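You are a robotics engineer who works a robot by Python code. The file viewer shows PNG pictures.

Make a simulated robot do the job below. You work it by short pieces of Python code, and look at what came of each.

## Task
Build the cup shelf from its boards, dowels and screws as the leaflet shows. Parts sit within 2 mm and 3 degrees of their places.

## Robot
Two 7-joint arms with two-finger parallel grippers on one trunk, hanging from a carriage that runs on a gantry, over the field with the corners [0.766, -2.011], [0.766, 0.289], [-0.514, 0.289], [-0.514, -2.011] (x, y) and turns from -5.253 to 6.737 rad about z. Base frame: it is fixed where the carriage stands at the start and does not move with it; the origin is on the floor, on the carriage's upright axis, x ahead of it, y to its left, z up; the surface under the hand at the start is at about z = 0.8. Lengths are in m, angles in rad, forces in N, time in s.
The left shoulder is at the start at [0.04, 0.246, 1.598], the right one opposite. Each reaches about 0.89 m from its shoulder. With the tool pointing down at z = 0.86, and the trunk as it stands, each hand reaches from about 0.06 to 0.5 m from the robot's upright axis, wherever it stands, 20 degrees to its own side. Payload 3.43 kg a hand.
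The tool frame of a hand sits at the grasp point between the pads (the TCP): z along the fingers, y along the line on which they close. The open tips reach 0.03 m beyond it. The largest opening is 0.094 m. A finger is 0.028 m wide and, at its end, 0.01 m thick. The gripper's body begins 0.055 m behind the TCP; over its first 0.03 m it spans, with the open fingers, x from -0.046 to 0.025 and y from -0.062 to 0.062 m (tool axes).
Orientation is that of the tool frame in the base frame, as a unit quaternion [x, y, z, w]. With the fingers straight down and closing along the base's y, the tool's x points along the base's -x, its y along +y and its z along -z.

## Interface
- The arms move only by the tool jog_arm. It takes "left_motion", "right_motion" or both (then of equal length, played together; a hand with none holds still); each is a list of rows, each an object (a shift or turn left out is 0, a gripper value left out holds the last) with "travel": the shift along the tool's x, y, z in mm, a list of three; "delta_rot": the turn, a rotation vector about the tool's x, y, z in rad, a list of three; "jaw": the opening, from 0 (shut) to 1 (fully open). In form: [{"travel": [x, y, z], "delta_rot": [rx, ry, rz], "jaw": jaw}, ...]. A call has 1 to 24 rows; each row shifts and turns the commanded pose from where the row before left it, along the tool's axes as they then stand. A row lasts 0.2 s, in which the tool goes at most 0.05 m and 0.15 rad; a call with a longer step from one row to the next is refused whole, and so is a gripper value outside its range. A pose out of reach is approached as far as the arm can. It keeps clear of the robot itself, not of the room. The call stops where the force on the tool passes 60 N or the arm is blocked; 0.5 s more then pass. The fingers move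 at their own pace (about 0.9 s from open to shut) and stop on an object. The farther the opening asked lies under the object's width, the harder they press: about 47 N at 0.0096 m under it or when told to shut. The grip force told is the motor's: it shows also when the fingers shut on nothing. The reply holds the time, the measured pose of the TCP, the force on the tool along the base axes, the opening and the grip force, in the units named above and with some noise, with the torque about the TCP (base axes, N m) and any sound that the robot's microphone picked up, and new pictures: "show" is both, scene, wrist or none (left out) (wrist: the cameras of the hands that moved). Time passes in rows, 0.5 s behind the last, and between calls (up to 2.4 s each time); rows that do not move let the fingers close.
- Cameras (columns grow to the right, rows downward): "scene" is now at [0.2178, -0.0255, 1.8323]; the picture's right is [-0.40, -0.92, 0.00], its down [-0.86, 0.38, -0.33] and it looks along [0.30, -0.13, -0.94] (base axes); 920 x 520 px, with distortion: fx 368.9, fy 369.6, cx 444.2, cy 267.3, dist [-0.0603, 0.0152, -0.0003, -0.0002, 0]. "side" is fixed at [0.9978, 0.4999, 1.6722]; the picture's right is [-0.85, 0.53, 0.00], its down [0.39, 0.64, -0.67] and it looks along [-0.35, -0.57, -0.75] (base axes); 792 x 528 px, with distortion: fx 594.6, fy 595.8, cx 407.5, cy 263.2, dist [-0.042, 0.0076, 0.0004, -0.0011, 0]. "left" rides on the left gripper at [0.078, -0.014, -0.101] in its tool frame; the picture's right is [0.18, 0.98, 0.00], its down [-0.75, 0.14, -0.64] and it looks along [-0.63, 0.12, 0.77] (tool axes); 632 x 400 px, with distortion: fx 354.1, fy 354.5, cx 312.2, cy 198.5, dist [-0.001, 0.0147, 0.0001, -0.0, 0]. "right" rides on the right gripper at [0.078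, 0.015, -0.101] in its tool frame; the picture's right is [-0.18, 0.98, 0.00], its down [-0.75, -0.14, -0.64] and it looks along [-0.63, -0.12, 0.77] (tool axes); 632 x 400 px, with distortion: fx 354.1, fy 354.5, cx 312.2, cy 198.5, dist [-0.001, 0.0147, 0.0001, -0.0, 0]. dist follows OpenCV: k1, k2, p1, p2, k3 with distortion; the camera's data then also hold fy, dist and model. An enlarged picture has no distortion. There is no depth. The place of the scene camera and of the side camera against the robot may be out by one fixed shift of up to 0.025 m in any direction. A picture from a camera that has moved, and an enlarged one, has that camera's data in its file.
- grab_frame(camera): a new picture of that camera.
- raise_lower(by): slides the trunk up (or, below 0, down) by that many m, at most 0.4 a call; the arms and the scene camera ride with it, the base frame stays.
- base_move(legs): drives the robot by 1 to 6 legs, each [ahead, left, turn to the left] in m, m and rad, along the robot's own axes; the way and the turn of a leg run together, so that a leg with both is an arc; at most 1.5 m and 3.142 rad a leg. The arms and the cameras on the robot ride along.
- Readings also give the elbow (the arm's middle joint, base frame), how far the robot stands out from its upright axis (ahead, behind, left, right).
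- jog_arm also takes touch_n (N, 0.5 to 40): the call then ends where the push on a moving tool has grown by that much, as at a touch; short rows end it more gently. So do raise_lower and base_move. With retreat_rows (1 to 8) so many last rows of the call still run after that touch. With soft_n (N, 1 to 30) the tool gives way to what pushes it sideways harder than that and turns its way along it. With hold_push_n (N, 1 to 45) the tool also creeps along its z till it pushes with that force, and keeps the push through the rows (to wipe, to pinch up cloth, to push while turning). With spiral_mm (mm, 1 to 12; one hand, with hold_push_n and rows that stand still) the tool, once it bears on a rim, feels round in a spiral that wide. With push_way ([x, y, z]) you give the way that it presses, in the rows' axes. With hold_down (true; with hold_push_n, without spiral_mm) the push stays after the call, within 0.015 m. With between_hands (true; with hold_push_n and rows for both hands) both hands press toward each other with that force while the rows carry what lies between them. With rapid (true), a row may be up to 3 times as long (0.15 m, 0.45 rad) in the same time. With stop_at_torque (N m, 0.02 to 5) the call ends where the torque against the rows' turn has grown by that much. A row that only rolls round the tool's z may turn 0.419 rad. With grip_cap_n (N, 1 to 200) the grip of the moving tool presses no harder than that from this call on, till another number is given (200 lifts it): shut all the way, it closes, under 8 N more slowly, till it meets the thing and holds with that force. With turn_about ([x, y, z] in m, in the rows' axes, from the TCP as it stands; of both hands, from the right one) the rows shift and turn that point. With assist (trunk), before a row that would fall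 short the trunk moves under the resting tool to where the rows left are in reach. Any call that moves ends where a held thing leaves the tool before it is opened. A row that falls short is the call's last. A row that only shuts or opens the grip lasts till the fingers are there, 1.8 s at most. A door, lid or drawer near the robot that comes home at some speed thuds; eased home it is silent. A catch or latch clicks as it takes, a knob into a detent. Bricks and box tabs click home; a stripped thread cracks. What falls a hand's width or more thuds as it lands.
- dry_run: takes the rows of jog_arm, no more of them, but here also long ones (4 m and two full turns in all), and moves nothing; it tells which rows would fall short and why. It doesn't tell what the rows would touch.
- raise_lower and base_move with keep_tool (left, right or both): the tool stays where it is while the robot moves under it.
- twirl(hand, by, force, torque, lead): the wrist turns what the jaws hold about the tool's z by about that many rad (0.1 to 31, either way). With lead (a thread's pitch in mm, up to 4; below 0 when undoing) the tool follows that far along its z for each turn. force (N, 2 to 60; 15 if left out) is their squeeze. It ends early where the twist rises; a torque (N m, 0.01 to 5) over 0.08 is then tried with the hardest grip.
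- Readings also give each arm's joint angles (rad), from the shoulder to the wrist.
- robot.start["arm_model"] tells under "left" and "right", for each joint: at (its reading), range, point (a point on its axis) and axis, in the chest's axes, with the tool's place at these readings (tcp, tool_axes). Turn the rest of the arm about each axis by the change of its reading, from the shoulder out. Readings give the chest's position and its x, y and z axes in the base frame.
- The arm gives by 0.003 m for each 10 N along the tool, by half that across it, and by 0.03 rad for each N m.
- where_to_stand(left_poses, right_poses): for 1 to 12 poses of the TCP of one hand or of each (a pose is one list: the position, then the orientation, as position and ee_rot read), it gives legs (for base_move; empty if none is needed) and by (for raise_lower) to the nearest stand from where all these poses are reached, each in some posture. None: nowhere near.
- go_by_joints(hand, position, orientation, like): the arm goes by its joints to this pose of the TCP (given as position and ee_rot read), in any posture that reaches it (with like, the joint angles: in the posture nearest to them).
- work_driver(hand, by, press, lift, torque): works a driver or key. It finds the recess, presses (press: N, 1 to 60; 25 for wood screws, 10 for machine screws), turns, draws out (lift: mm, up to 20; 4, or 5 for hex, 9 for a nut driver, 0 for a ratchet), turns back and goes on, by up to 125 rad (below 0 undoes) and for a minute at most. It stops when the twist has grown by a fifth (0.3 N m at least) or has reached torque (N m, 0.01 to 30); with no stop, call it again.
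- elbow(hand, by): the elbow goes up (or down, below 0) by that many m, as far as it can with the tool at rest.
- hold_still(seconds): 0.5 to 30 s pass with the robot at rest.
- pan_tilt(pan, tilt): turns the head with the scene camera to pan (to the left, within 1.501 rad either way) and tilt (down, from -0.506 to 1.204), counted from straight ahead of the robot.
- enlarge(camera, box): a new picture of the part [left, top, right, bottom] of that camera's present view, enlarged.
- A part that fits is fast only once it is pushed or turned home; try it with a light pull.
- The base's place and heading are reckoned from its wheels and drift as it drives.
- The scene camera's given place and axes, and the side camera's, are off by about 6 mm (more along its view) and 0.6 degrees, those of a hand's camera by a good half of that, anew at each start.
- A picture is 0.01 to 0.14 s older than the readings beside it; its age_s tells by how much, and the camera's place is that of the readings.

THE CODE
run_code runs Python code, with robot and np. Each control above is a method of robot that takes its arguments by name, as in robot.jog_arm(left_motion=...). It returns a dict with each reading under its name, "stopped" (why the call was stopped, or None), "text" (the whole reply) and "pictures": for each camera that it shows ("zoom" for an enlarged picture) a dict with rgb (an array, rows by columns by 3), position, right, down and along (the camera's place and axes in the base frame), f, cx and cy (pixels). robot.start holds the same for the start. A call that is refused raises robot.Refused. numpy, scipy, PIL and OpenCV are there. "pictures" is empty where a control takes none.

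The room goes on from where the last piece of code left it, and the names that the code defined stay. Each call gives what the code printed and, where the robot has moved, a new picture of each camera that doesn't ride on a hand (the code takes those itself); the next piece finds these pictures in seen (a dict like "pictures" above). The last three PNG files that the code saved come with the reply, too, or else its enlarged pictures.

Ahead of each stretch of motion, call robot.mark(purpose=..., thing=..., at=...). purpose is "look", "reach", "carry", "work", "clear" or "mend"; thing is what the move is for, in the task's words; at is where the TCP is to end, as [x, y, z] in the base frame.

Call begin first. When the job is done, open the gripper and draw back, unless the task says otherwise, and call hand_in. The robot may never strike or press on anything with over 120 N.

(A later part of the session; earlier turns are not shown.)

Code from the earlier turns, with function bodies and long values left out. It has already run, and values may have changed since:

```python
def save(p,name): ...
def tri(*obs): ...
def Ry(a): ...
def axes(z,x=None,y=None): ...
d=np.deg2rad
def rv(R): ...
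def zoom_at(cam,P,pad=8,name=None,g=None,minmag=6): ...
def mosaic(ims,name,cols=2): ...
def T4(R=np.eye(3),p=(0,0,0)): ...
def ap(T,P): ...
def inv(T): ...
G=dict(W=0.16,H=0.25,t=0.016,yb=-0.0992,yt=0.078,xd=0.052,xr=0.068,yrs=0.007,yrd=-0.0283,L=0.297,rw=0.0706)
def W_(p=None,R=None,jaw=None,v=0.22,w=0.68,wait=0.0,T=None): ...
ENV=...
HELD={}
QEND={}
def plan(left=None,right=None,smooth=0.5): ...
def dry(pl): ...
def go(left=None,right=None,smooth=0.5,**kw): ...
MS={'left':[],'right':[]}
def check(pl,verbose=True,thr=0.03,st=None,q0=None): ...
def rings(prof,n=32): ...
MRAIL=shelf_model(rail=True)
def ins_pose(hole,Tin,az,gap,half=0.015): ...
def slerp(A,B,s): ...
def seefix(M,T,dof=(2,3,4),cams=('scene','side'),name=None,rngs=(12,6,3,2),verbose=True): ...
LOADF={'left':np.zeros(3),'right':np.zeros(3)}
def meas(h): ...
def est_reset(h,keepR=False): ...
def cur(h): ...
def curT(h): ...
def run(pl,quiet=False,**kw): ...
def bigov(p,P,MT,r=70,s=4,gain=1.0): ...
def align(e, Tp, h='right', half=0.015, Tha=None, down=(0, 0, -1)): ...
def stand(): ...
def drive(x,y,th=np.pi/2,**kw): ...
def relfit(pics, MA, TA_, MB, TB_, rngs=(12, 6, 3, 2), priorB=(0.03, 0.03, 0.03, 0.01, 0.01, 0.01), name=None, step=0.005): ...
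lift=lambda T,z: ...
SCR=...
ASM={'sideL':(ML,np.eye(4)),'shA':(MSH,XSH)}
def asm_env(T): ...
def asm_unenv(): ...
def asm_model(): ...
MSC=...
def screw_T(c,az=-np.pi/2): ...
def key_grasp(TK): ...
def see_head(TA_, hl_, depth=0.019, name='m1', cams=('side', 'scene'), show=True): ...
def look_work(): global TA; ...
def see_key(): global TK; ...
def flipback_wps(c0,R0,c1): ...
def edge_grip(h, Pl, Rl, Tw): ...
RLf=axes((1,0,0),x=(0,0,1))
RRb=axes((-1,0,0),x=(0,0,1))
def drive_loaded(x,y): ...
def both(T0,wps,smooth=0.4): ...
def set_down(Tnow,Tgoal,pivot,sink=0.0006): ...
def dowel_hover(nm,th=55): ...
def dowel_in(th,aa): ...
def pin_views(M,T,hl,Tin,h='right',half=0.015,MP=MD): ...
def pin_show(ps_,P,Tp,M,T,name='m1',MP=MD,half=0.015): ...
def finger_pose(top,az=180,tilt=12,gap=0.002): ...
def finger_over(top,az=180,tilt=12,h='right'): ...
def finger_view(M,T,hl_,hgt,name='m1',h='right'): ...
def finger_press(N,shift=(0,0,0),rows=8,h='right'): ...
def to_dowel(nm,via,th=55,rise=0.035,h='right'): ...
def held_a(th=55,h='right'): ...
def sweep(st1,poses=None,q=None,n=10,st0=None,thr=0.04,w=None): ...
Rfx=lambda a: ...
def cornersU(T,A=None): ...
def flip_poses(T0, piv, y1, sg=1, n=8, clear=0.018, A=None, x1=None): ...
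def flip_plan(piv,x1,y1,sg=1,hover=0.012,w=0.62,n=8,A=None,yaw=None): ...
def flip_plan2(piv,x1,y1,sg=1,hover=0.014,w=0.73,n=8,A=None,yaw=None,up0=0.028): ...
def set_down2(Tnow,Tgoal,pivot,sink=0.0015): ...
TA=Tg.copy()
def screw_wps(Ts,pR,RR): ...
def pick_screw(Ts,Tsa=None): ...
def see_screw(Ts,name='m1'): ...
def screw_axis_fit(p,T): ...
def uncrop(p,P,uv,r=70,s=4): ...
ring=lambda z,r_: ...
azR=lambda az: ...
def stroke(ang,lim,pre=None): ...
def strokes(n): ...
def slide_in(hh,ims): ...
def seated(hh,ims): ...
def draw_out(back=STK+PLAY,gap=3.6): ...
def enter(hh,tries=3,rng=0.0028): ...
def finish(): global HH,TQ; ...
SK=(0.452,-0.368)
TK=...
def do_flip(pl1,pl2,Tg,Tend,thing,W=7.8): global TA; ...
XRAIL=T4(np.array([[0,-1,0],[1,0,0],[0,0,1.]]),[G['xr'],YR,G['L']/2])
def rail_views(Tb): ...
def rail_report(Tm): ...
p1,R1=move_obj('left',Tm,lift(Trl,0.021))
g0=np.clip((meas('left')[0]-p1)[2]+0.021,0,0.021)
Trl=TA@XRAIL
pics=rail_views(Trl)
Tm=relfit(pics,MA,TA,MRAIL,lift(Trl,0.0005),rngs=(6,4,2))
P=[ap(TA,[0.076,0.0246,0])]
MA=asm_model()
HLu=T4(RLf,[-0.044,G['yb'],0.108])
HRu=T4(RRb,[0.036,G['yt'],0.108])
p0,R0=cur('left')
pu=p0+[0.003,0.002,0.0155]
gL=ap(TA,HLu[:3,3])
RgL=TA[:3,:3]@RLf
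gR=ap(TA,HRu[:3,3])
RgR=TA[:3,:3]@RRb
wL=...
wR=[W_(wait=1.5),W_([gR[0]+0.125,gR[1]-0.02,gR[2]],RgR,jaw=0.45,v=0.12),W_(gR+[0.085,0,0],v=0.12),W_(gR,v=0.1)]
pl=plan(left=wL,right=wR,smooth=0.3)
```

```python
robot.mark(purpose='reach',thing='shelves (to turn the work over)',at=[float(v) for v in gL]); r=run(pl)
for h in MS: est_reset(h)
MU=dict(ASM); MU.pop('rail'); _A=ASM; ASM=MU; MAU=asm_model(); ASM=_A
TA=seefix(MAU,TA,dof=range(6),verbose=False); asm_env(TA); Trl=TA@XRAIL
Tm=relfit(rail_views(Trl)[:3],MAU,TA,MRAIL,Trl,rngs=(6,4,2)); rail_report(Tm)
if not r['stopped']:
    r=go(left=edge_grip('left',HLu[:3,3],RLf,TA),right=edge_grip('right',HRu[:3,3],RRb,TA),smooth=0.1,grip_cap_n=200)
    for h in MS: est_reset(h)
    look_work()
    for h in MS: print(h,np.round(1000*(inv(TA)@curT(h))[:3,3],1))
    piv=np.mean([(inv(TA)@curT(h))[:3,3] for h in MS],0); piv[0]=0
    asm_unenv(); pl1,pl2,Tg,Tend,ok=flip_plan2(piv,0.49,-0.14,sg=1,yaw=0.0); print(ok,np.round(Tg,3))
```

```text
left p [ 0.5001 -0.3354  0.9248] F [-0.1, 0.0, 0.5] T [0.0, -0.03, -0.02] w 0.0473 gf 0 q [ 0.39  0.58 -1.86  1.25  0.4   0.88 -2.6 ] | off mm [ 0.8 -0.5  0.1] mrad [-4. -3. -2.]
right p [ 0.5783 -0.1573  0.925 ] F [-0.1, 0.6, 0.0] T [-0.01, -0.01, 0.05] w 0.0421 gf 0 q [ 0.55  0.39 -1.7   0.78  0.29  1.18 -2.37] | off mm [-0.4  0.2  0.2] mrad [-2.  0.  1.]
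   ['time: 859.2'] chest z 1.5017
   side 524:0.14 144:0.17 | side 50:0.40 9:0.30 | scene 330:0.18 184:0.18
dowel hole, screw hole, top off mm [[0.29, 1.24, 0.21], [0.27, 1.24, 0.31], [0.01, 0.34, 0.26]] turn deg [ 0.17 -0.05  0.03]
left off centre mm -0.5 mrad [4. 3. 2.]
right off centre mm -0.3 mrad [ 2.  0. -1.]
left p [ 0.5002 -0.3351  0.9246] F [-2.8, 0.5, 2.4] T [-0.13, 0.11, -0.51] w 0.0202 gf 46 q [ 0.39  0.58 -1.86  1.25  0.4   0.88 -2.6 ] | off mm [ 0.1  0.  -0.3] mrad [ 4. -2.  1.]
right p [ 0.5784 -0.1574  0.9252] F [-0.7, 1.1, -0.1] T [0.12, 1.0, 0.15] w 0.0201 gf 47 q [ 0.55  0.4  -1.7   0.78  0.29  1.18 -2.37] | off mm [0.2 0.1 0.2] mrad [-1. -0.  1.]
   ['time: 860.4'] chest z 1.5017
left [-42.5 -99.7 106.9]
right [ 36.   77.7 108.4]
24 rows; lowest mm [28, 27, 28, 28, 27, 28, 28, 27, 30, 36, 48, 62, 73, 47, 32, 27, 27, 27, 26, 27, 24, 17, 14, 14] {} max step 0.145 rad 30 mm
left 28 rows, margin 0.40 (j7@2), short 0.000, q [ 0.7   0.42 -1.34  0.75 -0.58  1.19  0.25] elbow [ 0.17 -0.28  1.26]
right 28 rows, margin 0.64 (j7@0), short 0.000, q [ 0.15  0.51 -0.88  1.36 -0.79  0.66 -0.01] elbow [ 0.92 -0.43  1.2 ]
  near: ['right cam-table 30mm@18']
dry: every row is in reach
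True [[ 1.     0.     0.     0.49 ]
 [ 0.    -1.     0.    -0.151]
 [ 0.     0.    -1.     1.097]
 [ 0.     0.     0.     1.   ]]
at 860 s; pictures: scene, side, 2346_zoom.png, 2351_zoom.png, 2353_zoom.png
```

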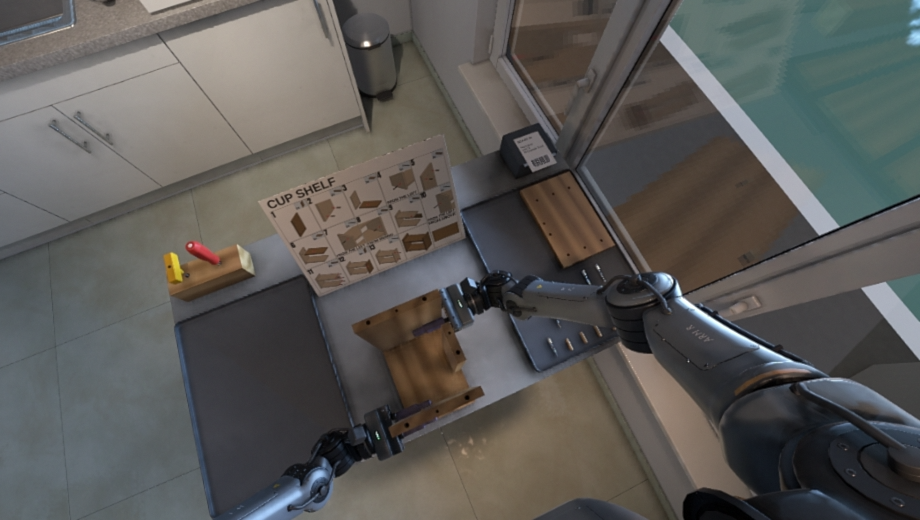

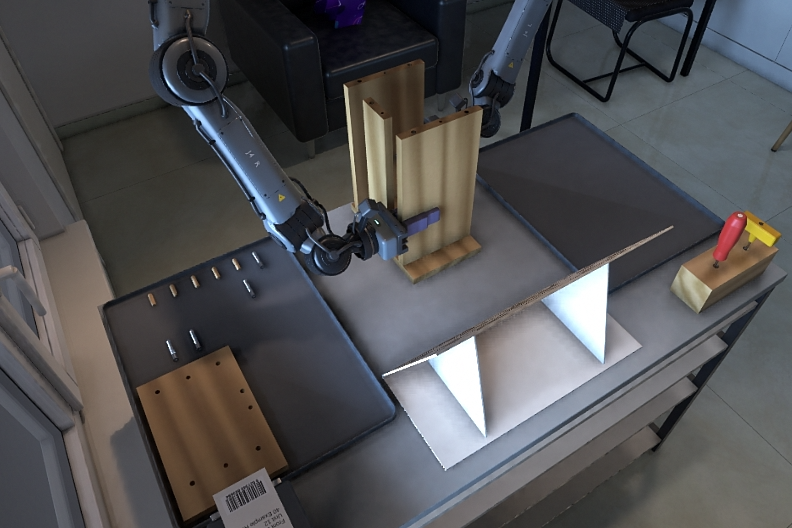

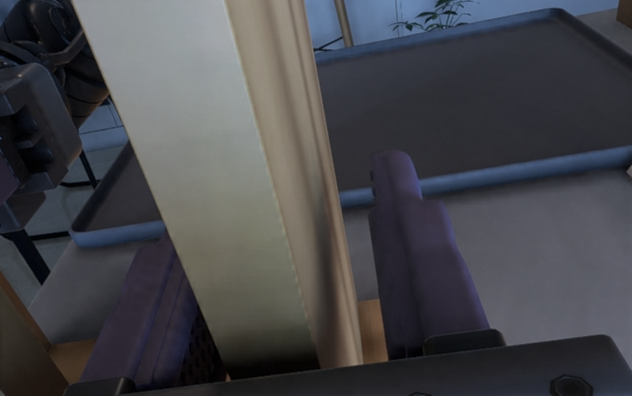

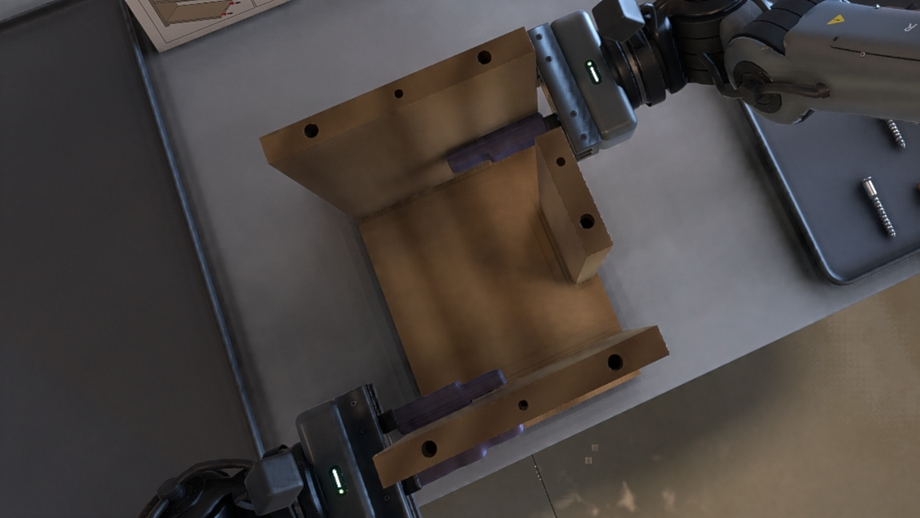

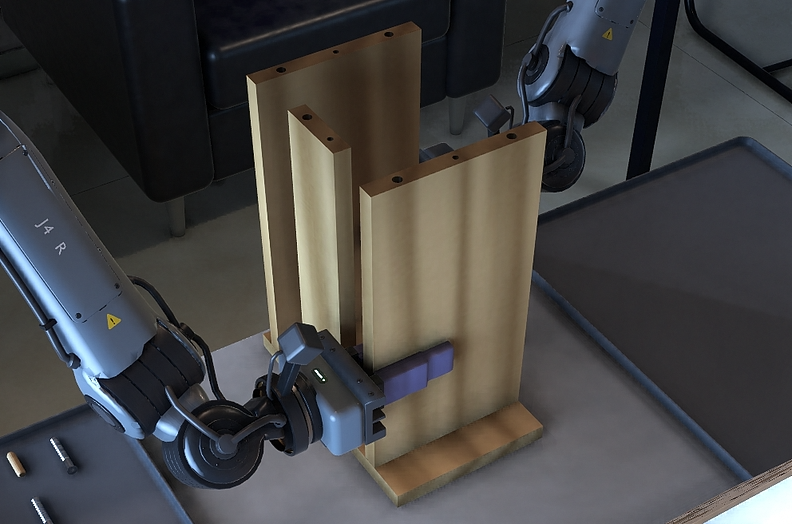

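```python
def do_flip(pl1,pl2,Tg,Tend,thing,W=9.0,sink=0.0015):
    global TA
    robot.mark(purpose='carry',thing=thing,at=[float(v) for v in pl2['right'][-1][0]])
    for h in MS: LOADF[h]=np.array([0,0,-W])
    r=run(pl1)
    if r['stopped']: return False
    r=run(pl2)
    if r['stopped']: return False
    TA=seefix(MA,Tend,dof=range(6),name='m1',rngs=(16,8,4,2)); e=TA[:3,3]-Tend[:3,3]; a=np.rad2deg(rv(TA[:3,:3]@Tg[:3,:3].T)); print(np.round(1000*e,1),np.round(a,2))
    if np.abs(e).max()>0.006 or np.abs(a).max()>2.5: return False
    r=set_down2(TA,Tg,piv,sink=sink); TA=Tg.copy(); look_work(); print(TA[:3,3],np.round(np.rad2deg(rv(TA[:3,:3]@Tg[:3,:3].T)),2)); return True
ok=do_flip(pl1,pl2,Tg,Tend,'left side with shelves and rail (turn over)',sink=0.002); print(ok)
hl=np.array([G['xr'],G['yrs'],-0.016]); save(bigov(zoom_at('scene',[ap(TA,hl)],5),[ap(TA,hl)],[],r=60,s=5,gain=2.0),'n1.png')
```

```text
left p [ 0.4997 -0.3345  0.9536] F [1.8, 0.1, -9.6] T [-0.09, 0.01, -0.03] w 0.0202 gf 47 q [ 0.44  0.66 -1.9   1.4   0.39  0.81 -2.62] | off mm [-1.   0.7  1.8] mrad [-1.  3.  0.]
right p [ 0.5784 -0.1583  0.9532] F [-1.1, 0.7, -8.2] T [-0.12, 0.22, -0.23] w 0.0201 gf 47 q [ 0.6   0.5  -1.74  0.98  0.3   1.08 -2.36] | off mm [-0.  -0.9  0. ] mrad [-0.  3. -0.]
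   ['time: 862.3'] chest z 1.5016
left p [ 0.4464 -0.0532  1.0039] F [-1.6, 3.7, -9.5] T [0.01, -0.26, 0.0] w 0.0202 gf 47 q [ 0.7   0.42 -1.34  0.75 -0.57  1.19  0.25] | off mm [-1.1 -1.9 -0.1] mrad [ 2. -4.  6.]
right p [ 0.5266 -0.2301  1.0013] F [0.5, -4.0, -8.0] T [0.04, 0.5, 0.05] w 0.0201 gf 47 q [ 0.13  0.46 -0.8   1.32 -0.9   0.64 -0.1 ] | off mm [ 0.6 -1.3 -1.4] mrad [6. 7. 8.]
   ['time: 867.8'] chest z 1.5014
   scene 160 pts, median |e| 0.25 px
   side 564 pts, median |e| 0.15 px
  pose [ 0.4909 -0.1523  1.1108] euler zyx deg [   0.36    0.48 -179.62]
[ 0.9 -1.3 -0.2] [0.38 0.48 0.36]
left p [ 0.4475 -0.0487  0.9891] F [-0.6, -1.4, 0.5] T [-0.08, -0.65, 0.16] w 0.0202 gf 47 q [ 0.73  0.33 -1.43  0.57 -0.51  1.31  0.28] | off mm [-0.5  1.   1.8] mrad [ 5. -5.  0.]
right p [ 0.5259 -0.2268  0.9889] F [1.6, -0.8, 3.6] T [-0.12, 0.27, -0.27] w 0.0201 gf 46 q [ 0.14  0.45 -0.81  1.27 -0.89  0.65 -0.11] | off mm [0.2 2.2 1.2] mrad [8. 4. 2.]
   ['time: 869.2'] chest z 1.5014
[ 0.4903 -0.1479  1.0977] [-0.1  -0.09 -0.35]
True
at 869 s; pictures: scene, side, m1.png, n1.png
```

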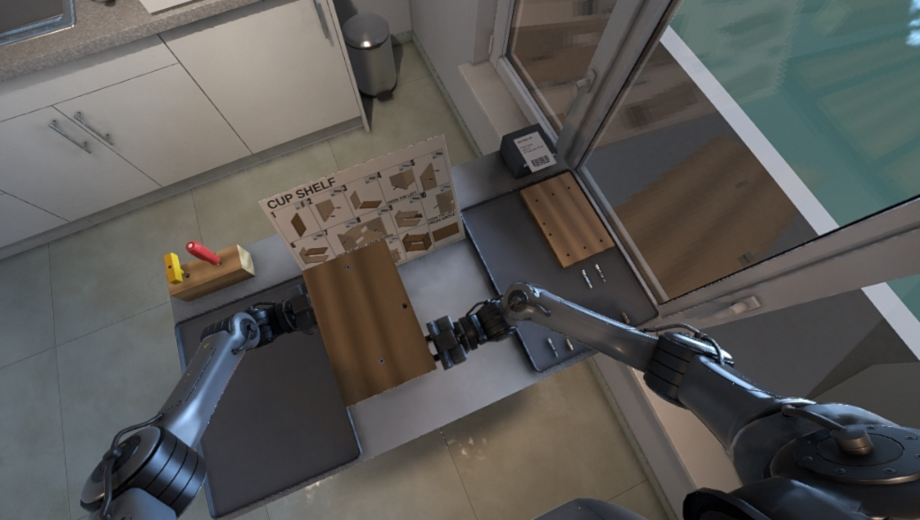

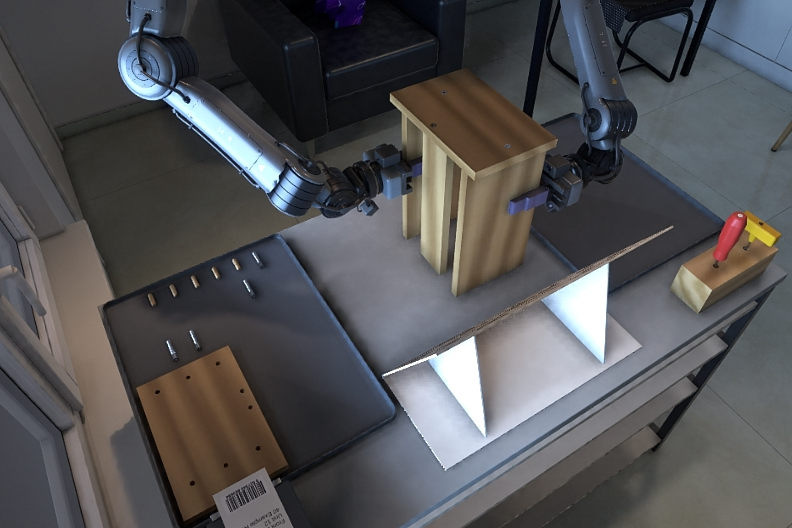

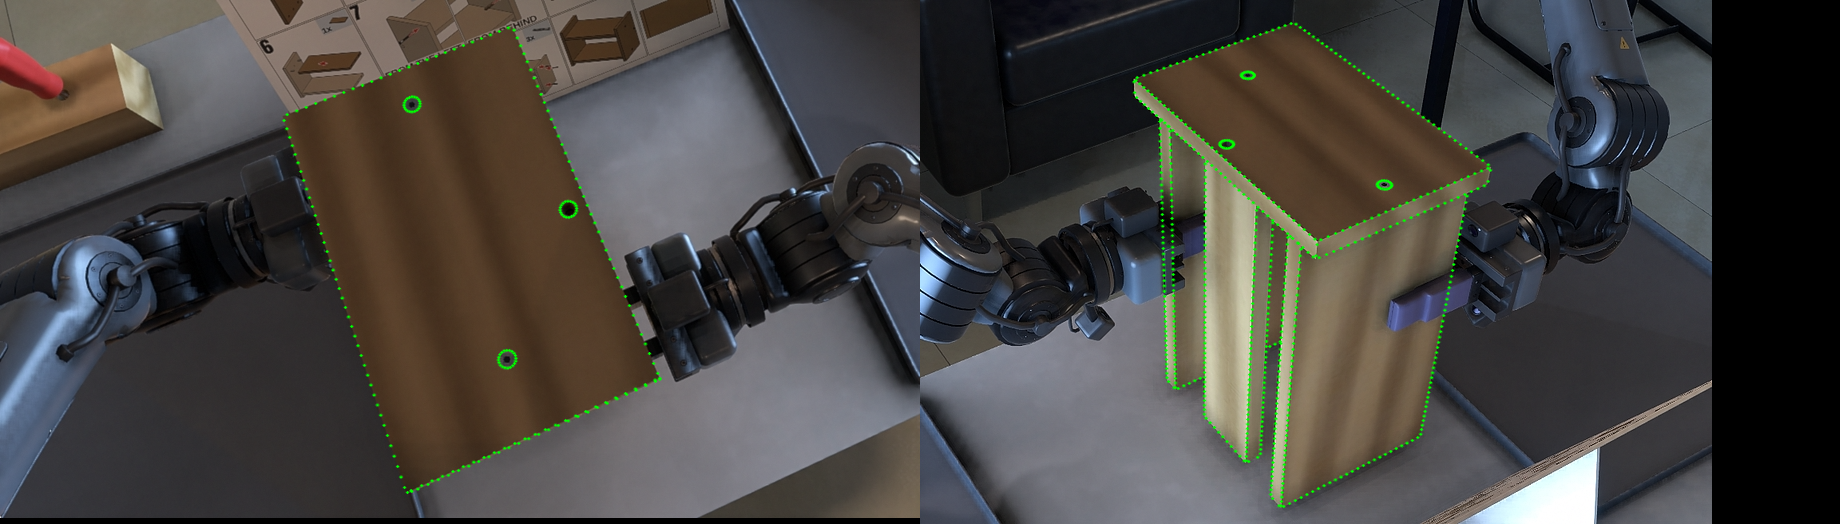

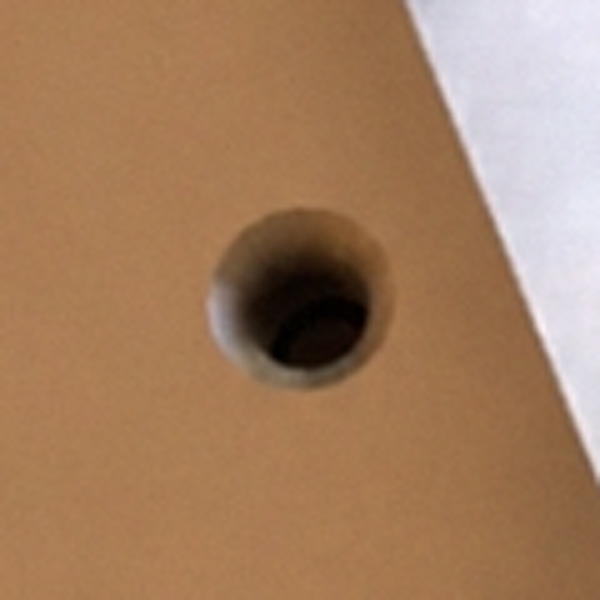

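```python
def key_hover_wps(pL,RL):
    s0=stand(); dS=np.array([SK[0]-s0[0],SK[1]-s0[1],0]); gK,RK=key_grasp(TK); RK=axes([0.04,0.0,-1],x=RK[:,0]); hov=np.array([gK[0]-0.006,gK[1]-0.002,0.992])-dS
    return [W_(jaw=0.5,wait=0.4),W_(pL+[-0.10,0,0.0]),W_(pL+[-0.19,0.02,0.02],slerp(RL,RK,0.4)),W_(hov,RK)]
SK=(0.45,-0.365)
for h in MS: est_reset(h)
pL,RL=cur('left'); pR,RR=cur('right'); Ts=screw_T(SCR['s2']); wR,ph,Rh=screw_wps(Ts,pR,RR)
pl=plan(left=key_hover_wps(pL,RL),right=wR,smooth=0.4); rep=check(pl,thr=0.02); r=dry(pl)
if 'every row' in r['text'] and all(v[0]>0.004 or v[1]==0 for v in rep.values()):
    robot.mark(purpose='reach',thing='screw',at=[float(v) for v in ph]); r=run(pl)
    for h in MS: est_reset(h)
    look_work(); Tin=pick_screw(Ts)
```

```text
left 26 rows, margin 0.17 (j5@25), short 0.000, q [ 0.89  0.58 -0.87  0.74 -1.3  -0.52  1.47] elbow [ 0.12 -0.25  1.33]
right 26 rows, margin 0.05 (j5@22), short 0.000, q [ 0.42  0.65 -0.91  0.97 -1.38 -0.55  1.65] elbow [ 0.96 -0.36  1.25]
  near: ['right fing-trayR 7mm@25', 'right body-shB 11mm@0', 'right fing-table 11mm@25', 'right fing-shB 12mm@0', 'left fing-shA 12mm@0', 'right body-rail 14mm@0', 'right fing-rail 15mm@3', 'left body-shA 18mm@0']
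dry: every row is in reach
left p [0.1455 0.0264 0.9915] F [-0.1, 0.2, -0.2] T [0.0, 0.02, 0.04] w 0.0471 gf 0 q [ 0.92  0.59 -0.97  0.75 -1.29 -0.45  1.52] | off mm [-0.5 -2.3 -0.5] mrad [-3.  4.  3.]
right p [ 0.8953 -0.25    0.8436] F [0.6, -0.7, -0.9] T [0.0, -0.02, 0.0] w 0.0262 gf 0 q [ 0.5   0.68 -1.11  0.99 -1.33 -0.42  1.72] | off mm [ 0.3 -4.  -0.5] mrad [-7. -3. -3.]
   ['time: 877.2'] chest z 1.5018
right p [ 0.8965 -0.2453  0.836 ] F [0.2, 0.7, 0.3] T [0.04, -0.01, 0.0] w 0.0262 gf 0 q [ 0.51  0.66 -1.11  0.96 -1.3  -0.41  1.69] | off mm [0.7 0.3 3.1] mrad [5. 0. 3.]
   ['time: 879.0', "stopped in row 7 (right hand): the force on the tool changed by as much as was asked; the commanded pose now lies on the row's line, as far along as the tool got"] chest z 1.5017
a 8.2 mm, lateral 1.2 mm, corner z 0.8038
right p [ 0.8966 -0.2451  0.836 ] F [-0.1, 0.2, -0.1] T [-0.01, -0.03, 0.0] w 0.0056 gf 28 q [ 0.51  0.66 -1.11  0.96 -1.3  -0.41  1.69] | off mm [0.1 0.1 0. ] mrad [ 5. -0.  3.]
   ['time: 881.0'] chest z 1.5018
at 881 s; pictures: scene, side, m1.png
```

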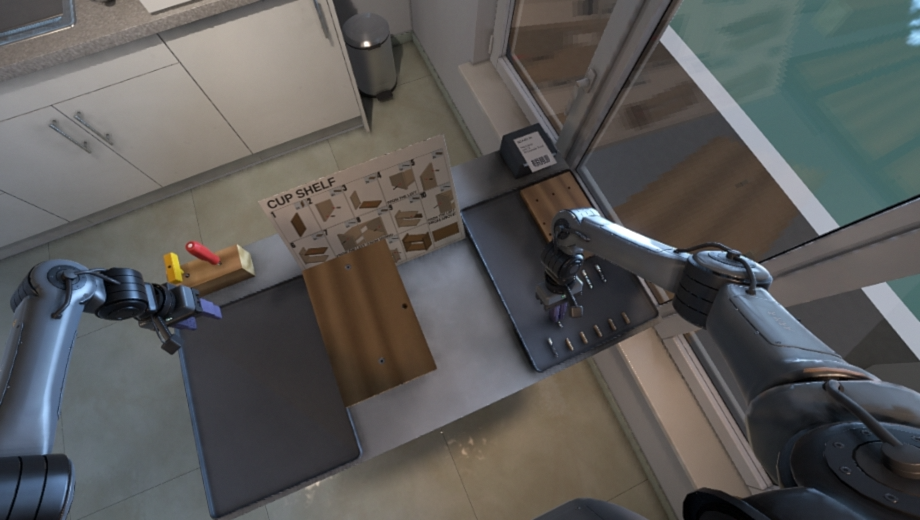

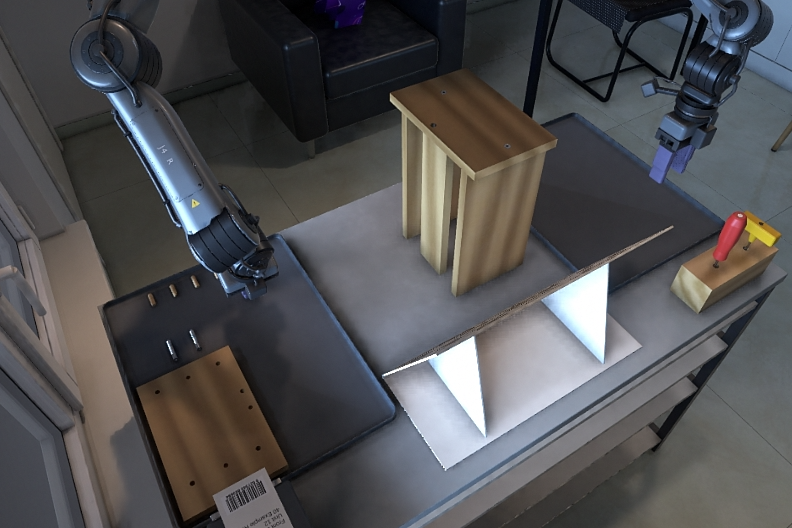

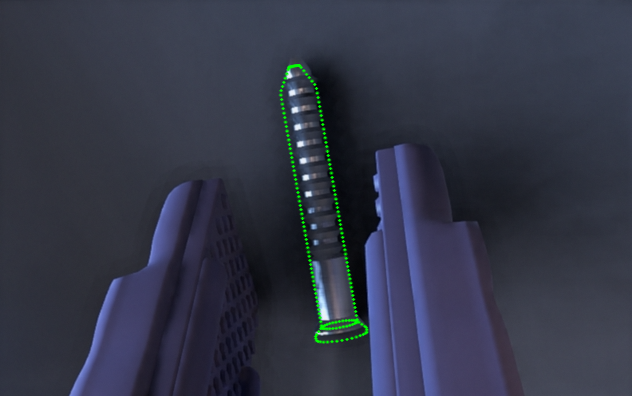

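```python
def carry_screw(Tin,hl,az=180,tilt=4.0,via=None):
    Tn=T4(Ry(-d(tilt))@Tin[:3,:3],Tin[:3,3]+[0.001,-0.0006,0.0005]); hole=ap(TA,hl)
    HELD['right']=ap(Tn,rings([(0.005,-0.025),(0.004,0.025)],8)); pi_,Ri=ins_pose(hole,Tn,d(az),0.005,0.025); p0,R0=cur('right')
    wps=[W_(p0+[0,0,0.02],v=0.12),W_(p0+[-0.04,0.01,0.12],slerp(R0,Ri,0.25)),W_([max(0.75,pi_[0]+0.17),pi_[1],pi_[2]+0.0],slerp(R0,Ri,0.75)),W_(pi_+[0.05,0,0.035],slerp(R0,Ri,0.98)),W_(pi_+[0,0,0.012],Ri,v=0.12),W_(pi_,v=0.04)]
    pl=plan(right=wps,smooth=0.3); rep=check(pl,thr=0.02); r=dry(pl); print(np.round(Tn[:3,2],3))
    if 'every row' not in r['text'] or any(v[0]<0.003 for v in rep.values()): return None
    robot.mark(purpose='carry',thing='screw',at=[float(v) for v in pi_]); r=run(pl); return None if r['stopped'] else Tn
def screw_views(Tin,hl,name='n1'):
    look_work(); Tha,ps_,P=pin_views(MA,TA,hl,Tin,half=0.025,MP=MSC); Tp=Tha@Tin
    tipw,headw=ap(Tp,[0,0,0.025]),ap(Tp,[0,0,-0.025]); print('hole - tip',np.round(1000*(ap(TA,hl)-tipw),1))
    V=[(ps_[0],tipw,100,2),(ps_[1],tipw,50,4),(ps_[1],headw,50,4),(ps_[2],headw,50,4)]
    mosaic([bigov(p,[c],[(MSC,Tp),(MA,TA)],r=r_,s=s_,gain=1.5) for p,c,r_,s_ in V],name,4); return Tha,Tp,V
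def screw_fix(V,px,Tp):
    O=[uncrop(p,[c],(u-400*k,v),r_,s_) for k,((p,c,r_,s_),(u,v)) in enumerate(zip(V,px))]
    tipr,e1=tri(*O[:2]); headr,e2=tri(*O[2:]); u=tipr-headr; L_=np.linalg.norm(u); u/=L_
    print('len %.1f err %.2f %.2f tilt deg'%(L_*1000,e1*1000,e2*1000),np.round(np.rad2deg(u[:2]),1),'hole - tip',np.round(1000*(ap(TA,hl)-tipr),1))
    return T4(axes(u,x=Tp[:3,0]),tipr-0.025*u),ap(TA,hl)-tipr
Tin=carry_screw(Tin,hl)
if Tin is not None: Tha,Tp,V=screw_views(Tin,hl)
```

```text
right 22 rows, margin 0.11 (j5@1), short 0.000, q [ 0.39  0.82 -0.74  1.98 -0.92  0.16  0.63] elbow [ 1.01 -0.38  1.28]
  near: ['right held-sideL 5mm@21', 'right fing-trayR 7mm@0', 'right held-trayR 8mm@0', 'right fing-table 11mm@0', 'right held-table 12mm@0']
dry: every row is in reach
[0.9   0.    0.437]
right p [ 0.586  -0.1558  1.1619] F [-0.2, -0.2, 0.0] T [-0.01, -0.04, 0.07] w 0.0056 gf 28 q [ 0.49  0.89 -0.9   1.99 -0.8   0.19  0.67] | off mm [0.2 0.4 0.3] mrad [ 3. -2. -2.]
   ['time: 886.0'] chest z 1.5009
hole - tip [-1.  -0.6 -4.9]
at 886 s; pictures: scene, side, n1.png
```

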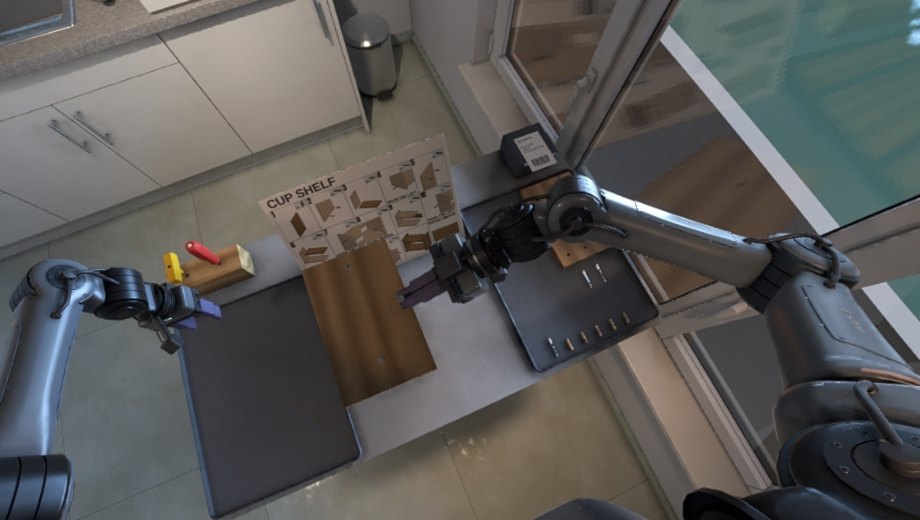

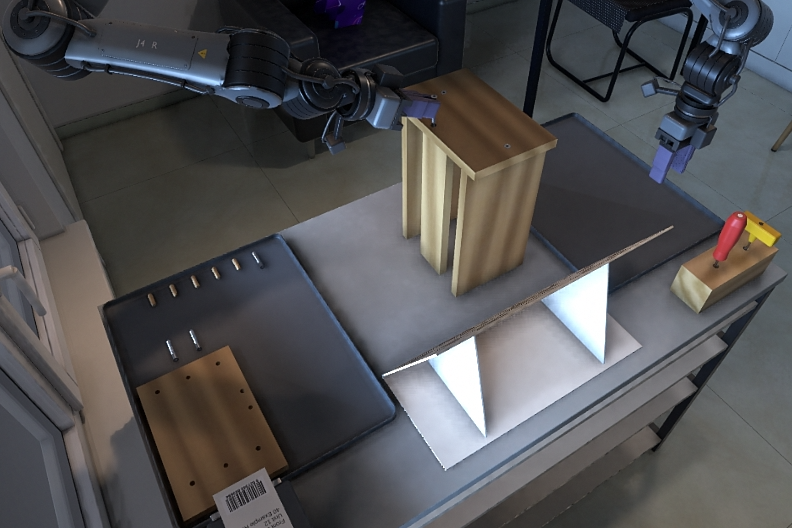

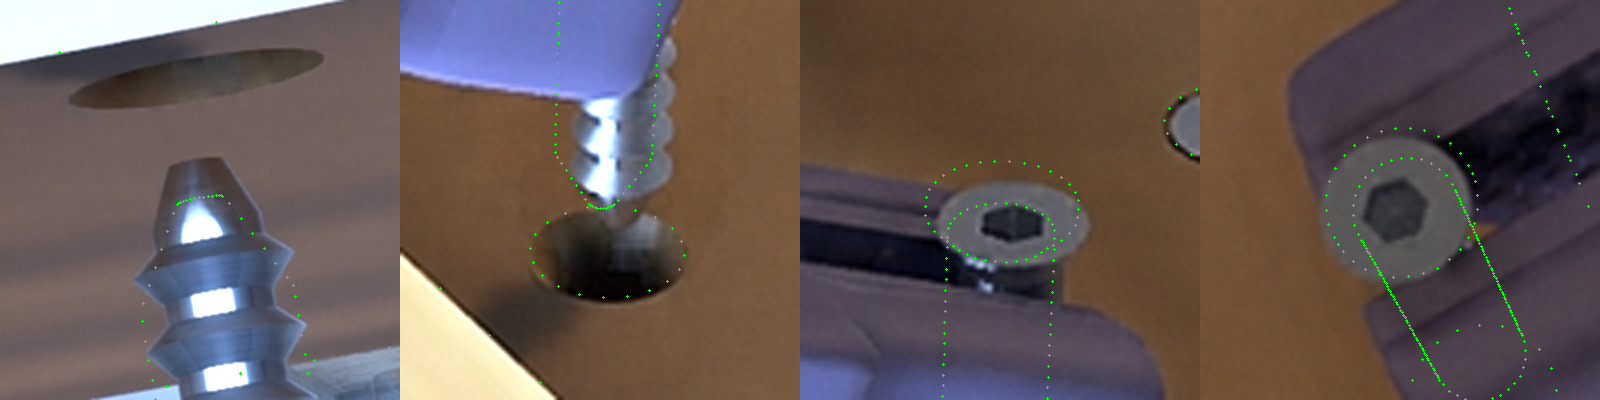

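```python
def screw_set(V,px,Tp,Tha,depth=0.0135):
    Tp2,e=screw_fix(V,px,Tp); Tin=inv(Tha)@Tp2
    p1,R1=align(e,Tp2,'right',0.025); robot.mark(purpose='work',thing='screw',at=[float(v) for v in p1-[0,0,depth]])
    r=go(right=[W_(p1+[0,0,0.0018],R1,v=0.015,w=0.2),W_(wait=0.3),W_(p1-[0,0,depth],v=0.01)],smooth=0.1,touch_n=11)
    look_work(); Tha,ps_,P=pin_views(MA,TA,hl,Tin,half=0.025,MP=MSC); Tp=Tha@Tin; e=ap(TA,hl)-ap(Tp,[0,0,0.025]); print('hole - tip',np.round(1000*e,1))
    pin_show(ps_,P,Tp,MA,TA,name='n2',MP=MSC,half=0.012); return e[2]>0.0105
ok=screw_set(V,[(195,160),(620,222),(1013,224),(1395,210)],Tp,Tha); print(ok)
```

```text
len 50.2 err 0.19 0.11 tilt deg [-0.4  0.2] hole - tip [ 0.4 -0.8 -3. ]
right p [ 0.5859 -0.156   1.1463] F [0.7, 0.1, -0.2] T [0.0, 0.04, -0.02] w 0.0056 gf 28 q [ 0.48  0.88 -0.91  1.96 -0.79  0.19  0.64] | off mm [-0.   0.5  0.7] mrad [ 3. -2. -1.]
   ['time: 888.3'] chest z 1.5009
hole - tip [ 1.6 -1.2 13.1]
True
at 888 s; pictures: scene, side, n2.png
```

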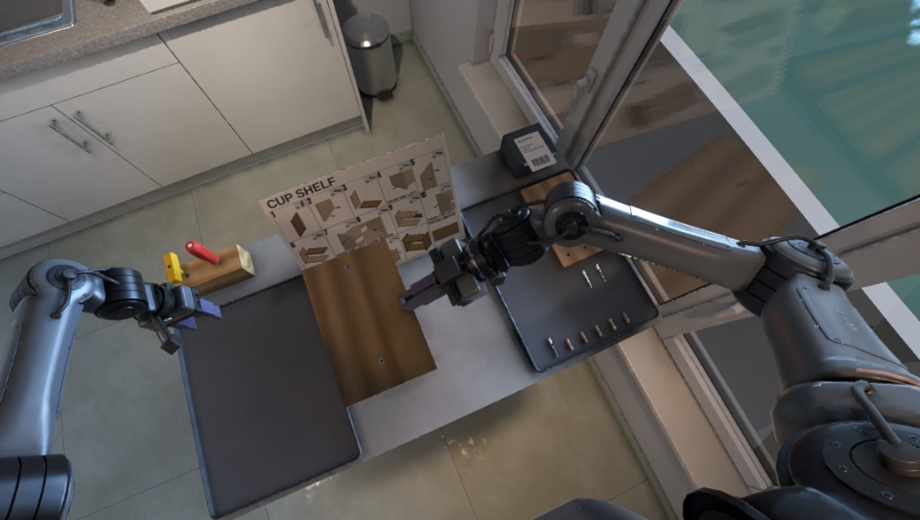

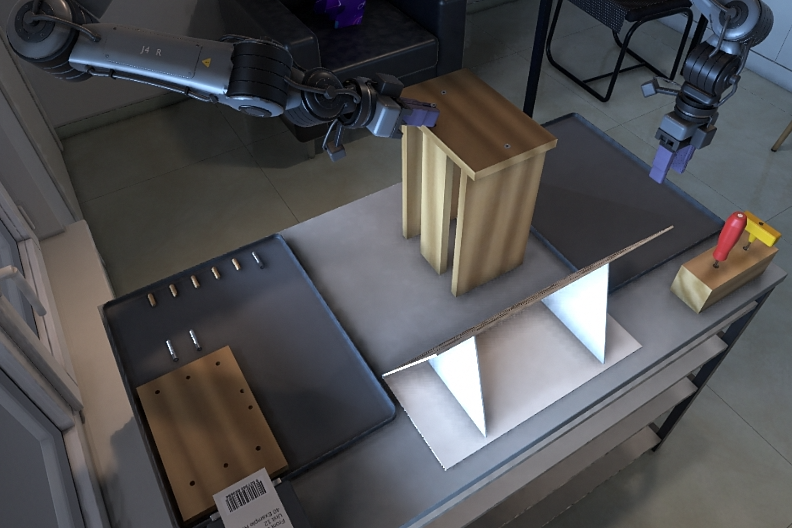

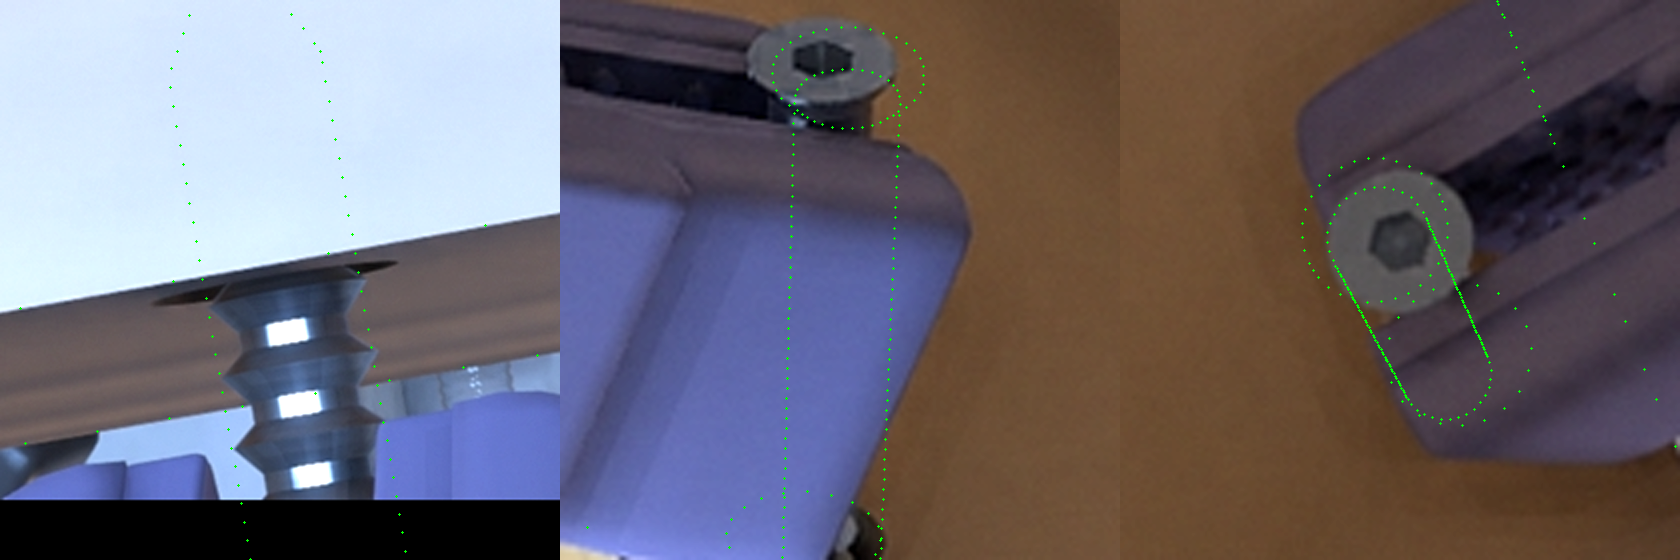

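```python
HELD.pop('right',None); p0,R0=cur('right'); Rpk=TA[:3,:3]@RRb; ppk=np.array([0.715,-0.245,1.0])
ENV['screw']=(T4(np.eye(3),ap(TA,hl)),np.array([-0.005,-0.005,0]),np.array([0.005,0.005,0.032]))
wR=[W_(jaw=0.25,wait=0.5),W_(p0-0.045*R0[:,2],v=0.12),W_([0.69,-0.19,1.135],slerp(R0,Rpk,0.5),jaw=0.45),W_(ppk,Rpk)]
pl=plan(right=wR,smooth=0.35); rep=check(pl,thr=0.02); r=dry(pl); q_=dict(QEND); hole=ap(TA,hl)
SDv=(hole[0]+0.05,hole[1]-0.46)
rep1=sweep([SK[0],SK[1],np.pi/2,1.50],poses={'right':(ppk,Rpk)},q=q_)
dS=np.array([SK[0]-stand()[0],SK[1]-stand()[1],0])
rep2=sweep([SDv[0],SDv[1],np.pi/2,1.50],poses={'right':(ppk+dS,Rpk),'left':(cur('left')[0]+dS+[0,0,0.27],cur('left')[1])},q=q_,st0=[SK[0],SK[1],np.pi/2,1.50])
if 'every row' in r['text'] and all(v[0]>0.015 for v in list(rep1.values())+list(rep2.values())):
    robot.mark(purpose='clear',thing='screw',at=[float(v) for v in ppk]); r=run(pl,grip_cap_n=200)
    look_work(); HD=see_head(TA,hl,name='n1')
    if 0.029<(HD-ap(TA,hl))[2]<0.032 and all(v[0]>0.015 for v in sweep([SK[0],SK[1],np.pi/2,1.50]).values()):
        gK,RK=key_grasp(TK); robot.mark(purpose='reach',thing='hex key',at=[float(v) for v in gK])
        r=drive(*SK); TK=see_key(); gK,RK=key_grasp(TK); print(gK,np.round(RK,3),meas('left')[0])
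```

```text
right 12 rows, margin 0.52 (j4@4), short 0.000, q [ 0.21  0.89 -1.05  1.35 -0.7   1.06 -0.  ] elbow [ 1.02 -0.43  1.27]
  near: ['right fing-screw 6mm@2', 'right fing-sideL 6mm@0']
dry: every row is in reach
  sweep: ['left fing-red 21mm@0.8', 'left fing-key 25mm@0.7', 'right fing-shA 38mm@1.0']
  sweep: ['right elbow-window 28mm@1.0', 'right upper-window 35mm@1.0', 'right fing-shA 38mm@0.0']
right p [ 0.7135 -0.2463  1.002 ] F [0.1, 1.0, 0.0] T [0.01, -0.01, -0.02] w 0.0428 gf 0 q [ 0.24  0.9  -1.1   1.37 -0.63  1.08  0.04] | off mm [-1.5 -1.3  2. ] mrad [3. 5. 5.]
   ['time: 891.8'] chest z 1.5009
head [ 0.5581 -0.1572  1.1449] err mm 0.13 from hole mm [-0.1 -1.5 31.1]
  sweep: ['left fing-red 21mm@0.8', 'left fing-key 25mm@0.7', 'right fing-shA 36mm@1.0']
left p [0.0635 0.1918 0.9913] F [0.2, -0.5, 0.4] T [-0.02, -0.04, 0.02] w 0.0471 gf 0 q [ 0.92  0.6  -0.96  0.76 -1.29 -0.45  1.52] | off mm [0. 0. 0.] mrad [0. 0. 0.]
right p [ 0.6326 -0.0759  1.0015] F [-0.4, -0.1, -0.3] T [-0.04, 0.02, 0.04] w 0.0428 gf 0 q [ 0.24  0.9  -1.1   1.37 -0.63  1.08  0.04] | off mm [0. 0. 0.] mrad [0. 0. 0.]
   ['time: 893.6'] chest z 1.4998
   stand [ 0.4473 -0.3633  1.5722  1.4998]
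   side 61 pts, median |e| 0.14 px
   scene 63 pts, median |e| 0.19 px
   left 62 pts, median |e| 0.11 px
  pose [0.0755 0.1972 0.9357] euler zyx deg [-89.23  -0.14 178.66]
[0.0751 0.1971 0.9167] [[ 0.013 -1.    -0.023]
 [-1.    -0.013 -0.003]
 [ 0.003  0.023 -1.   ]] [0.0635 0.1918 0.9913]
at 894 s; pictures: scene, side, n1.png, m1.png
```

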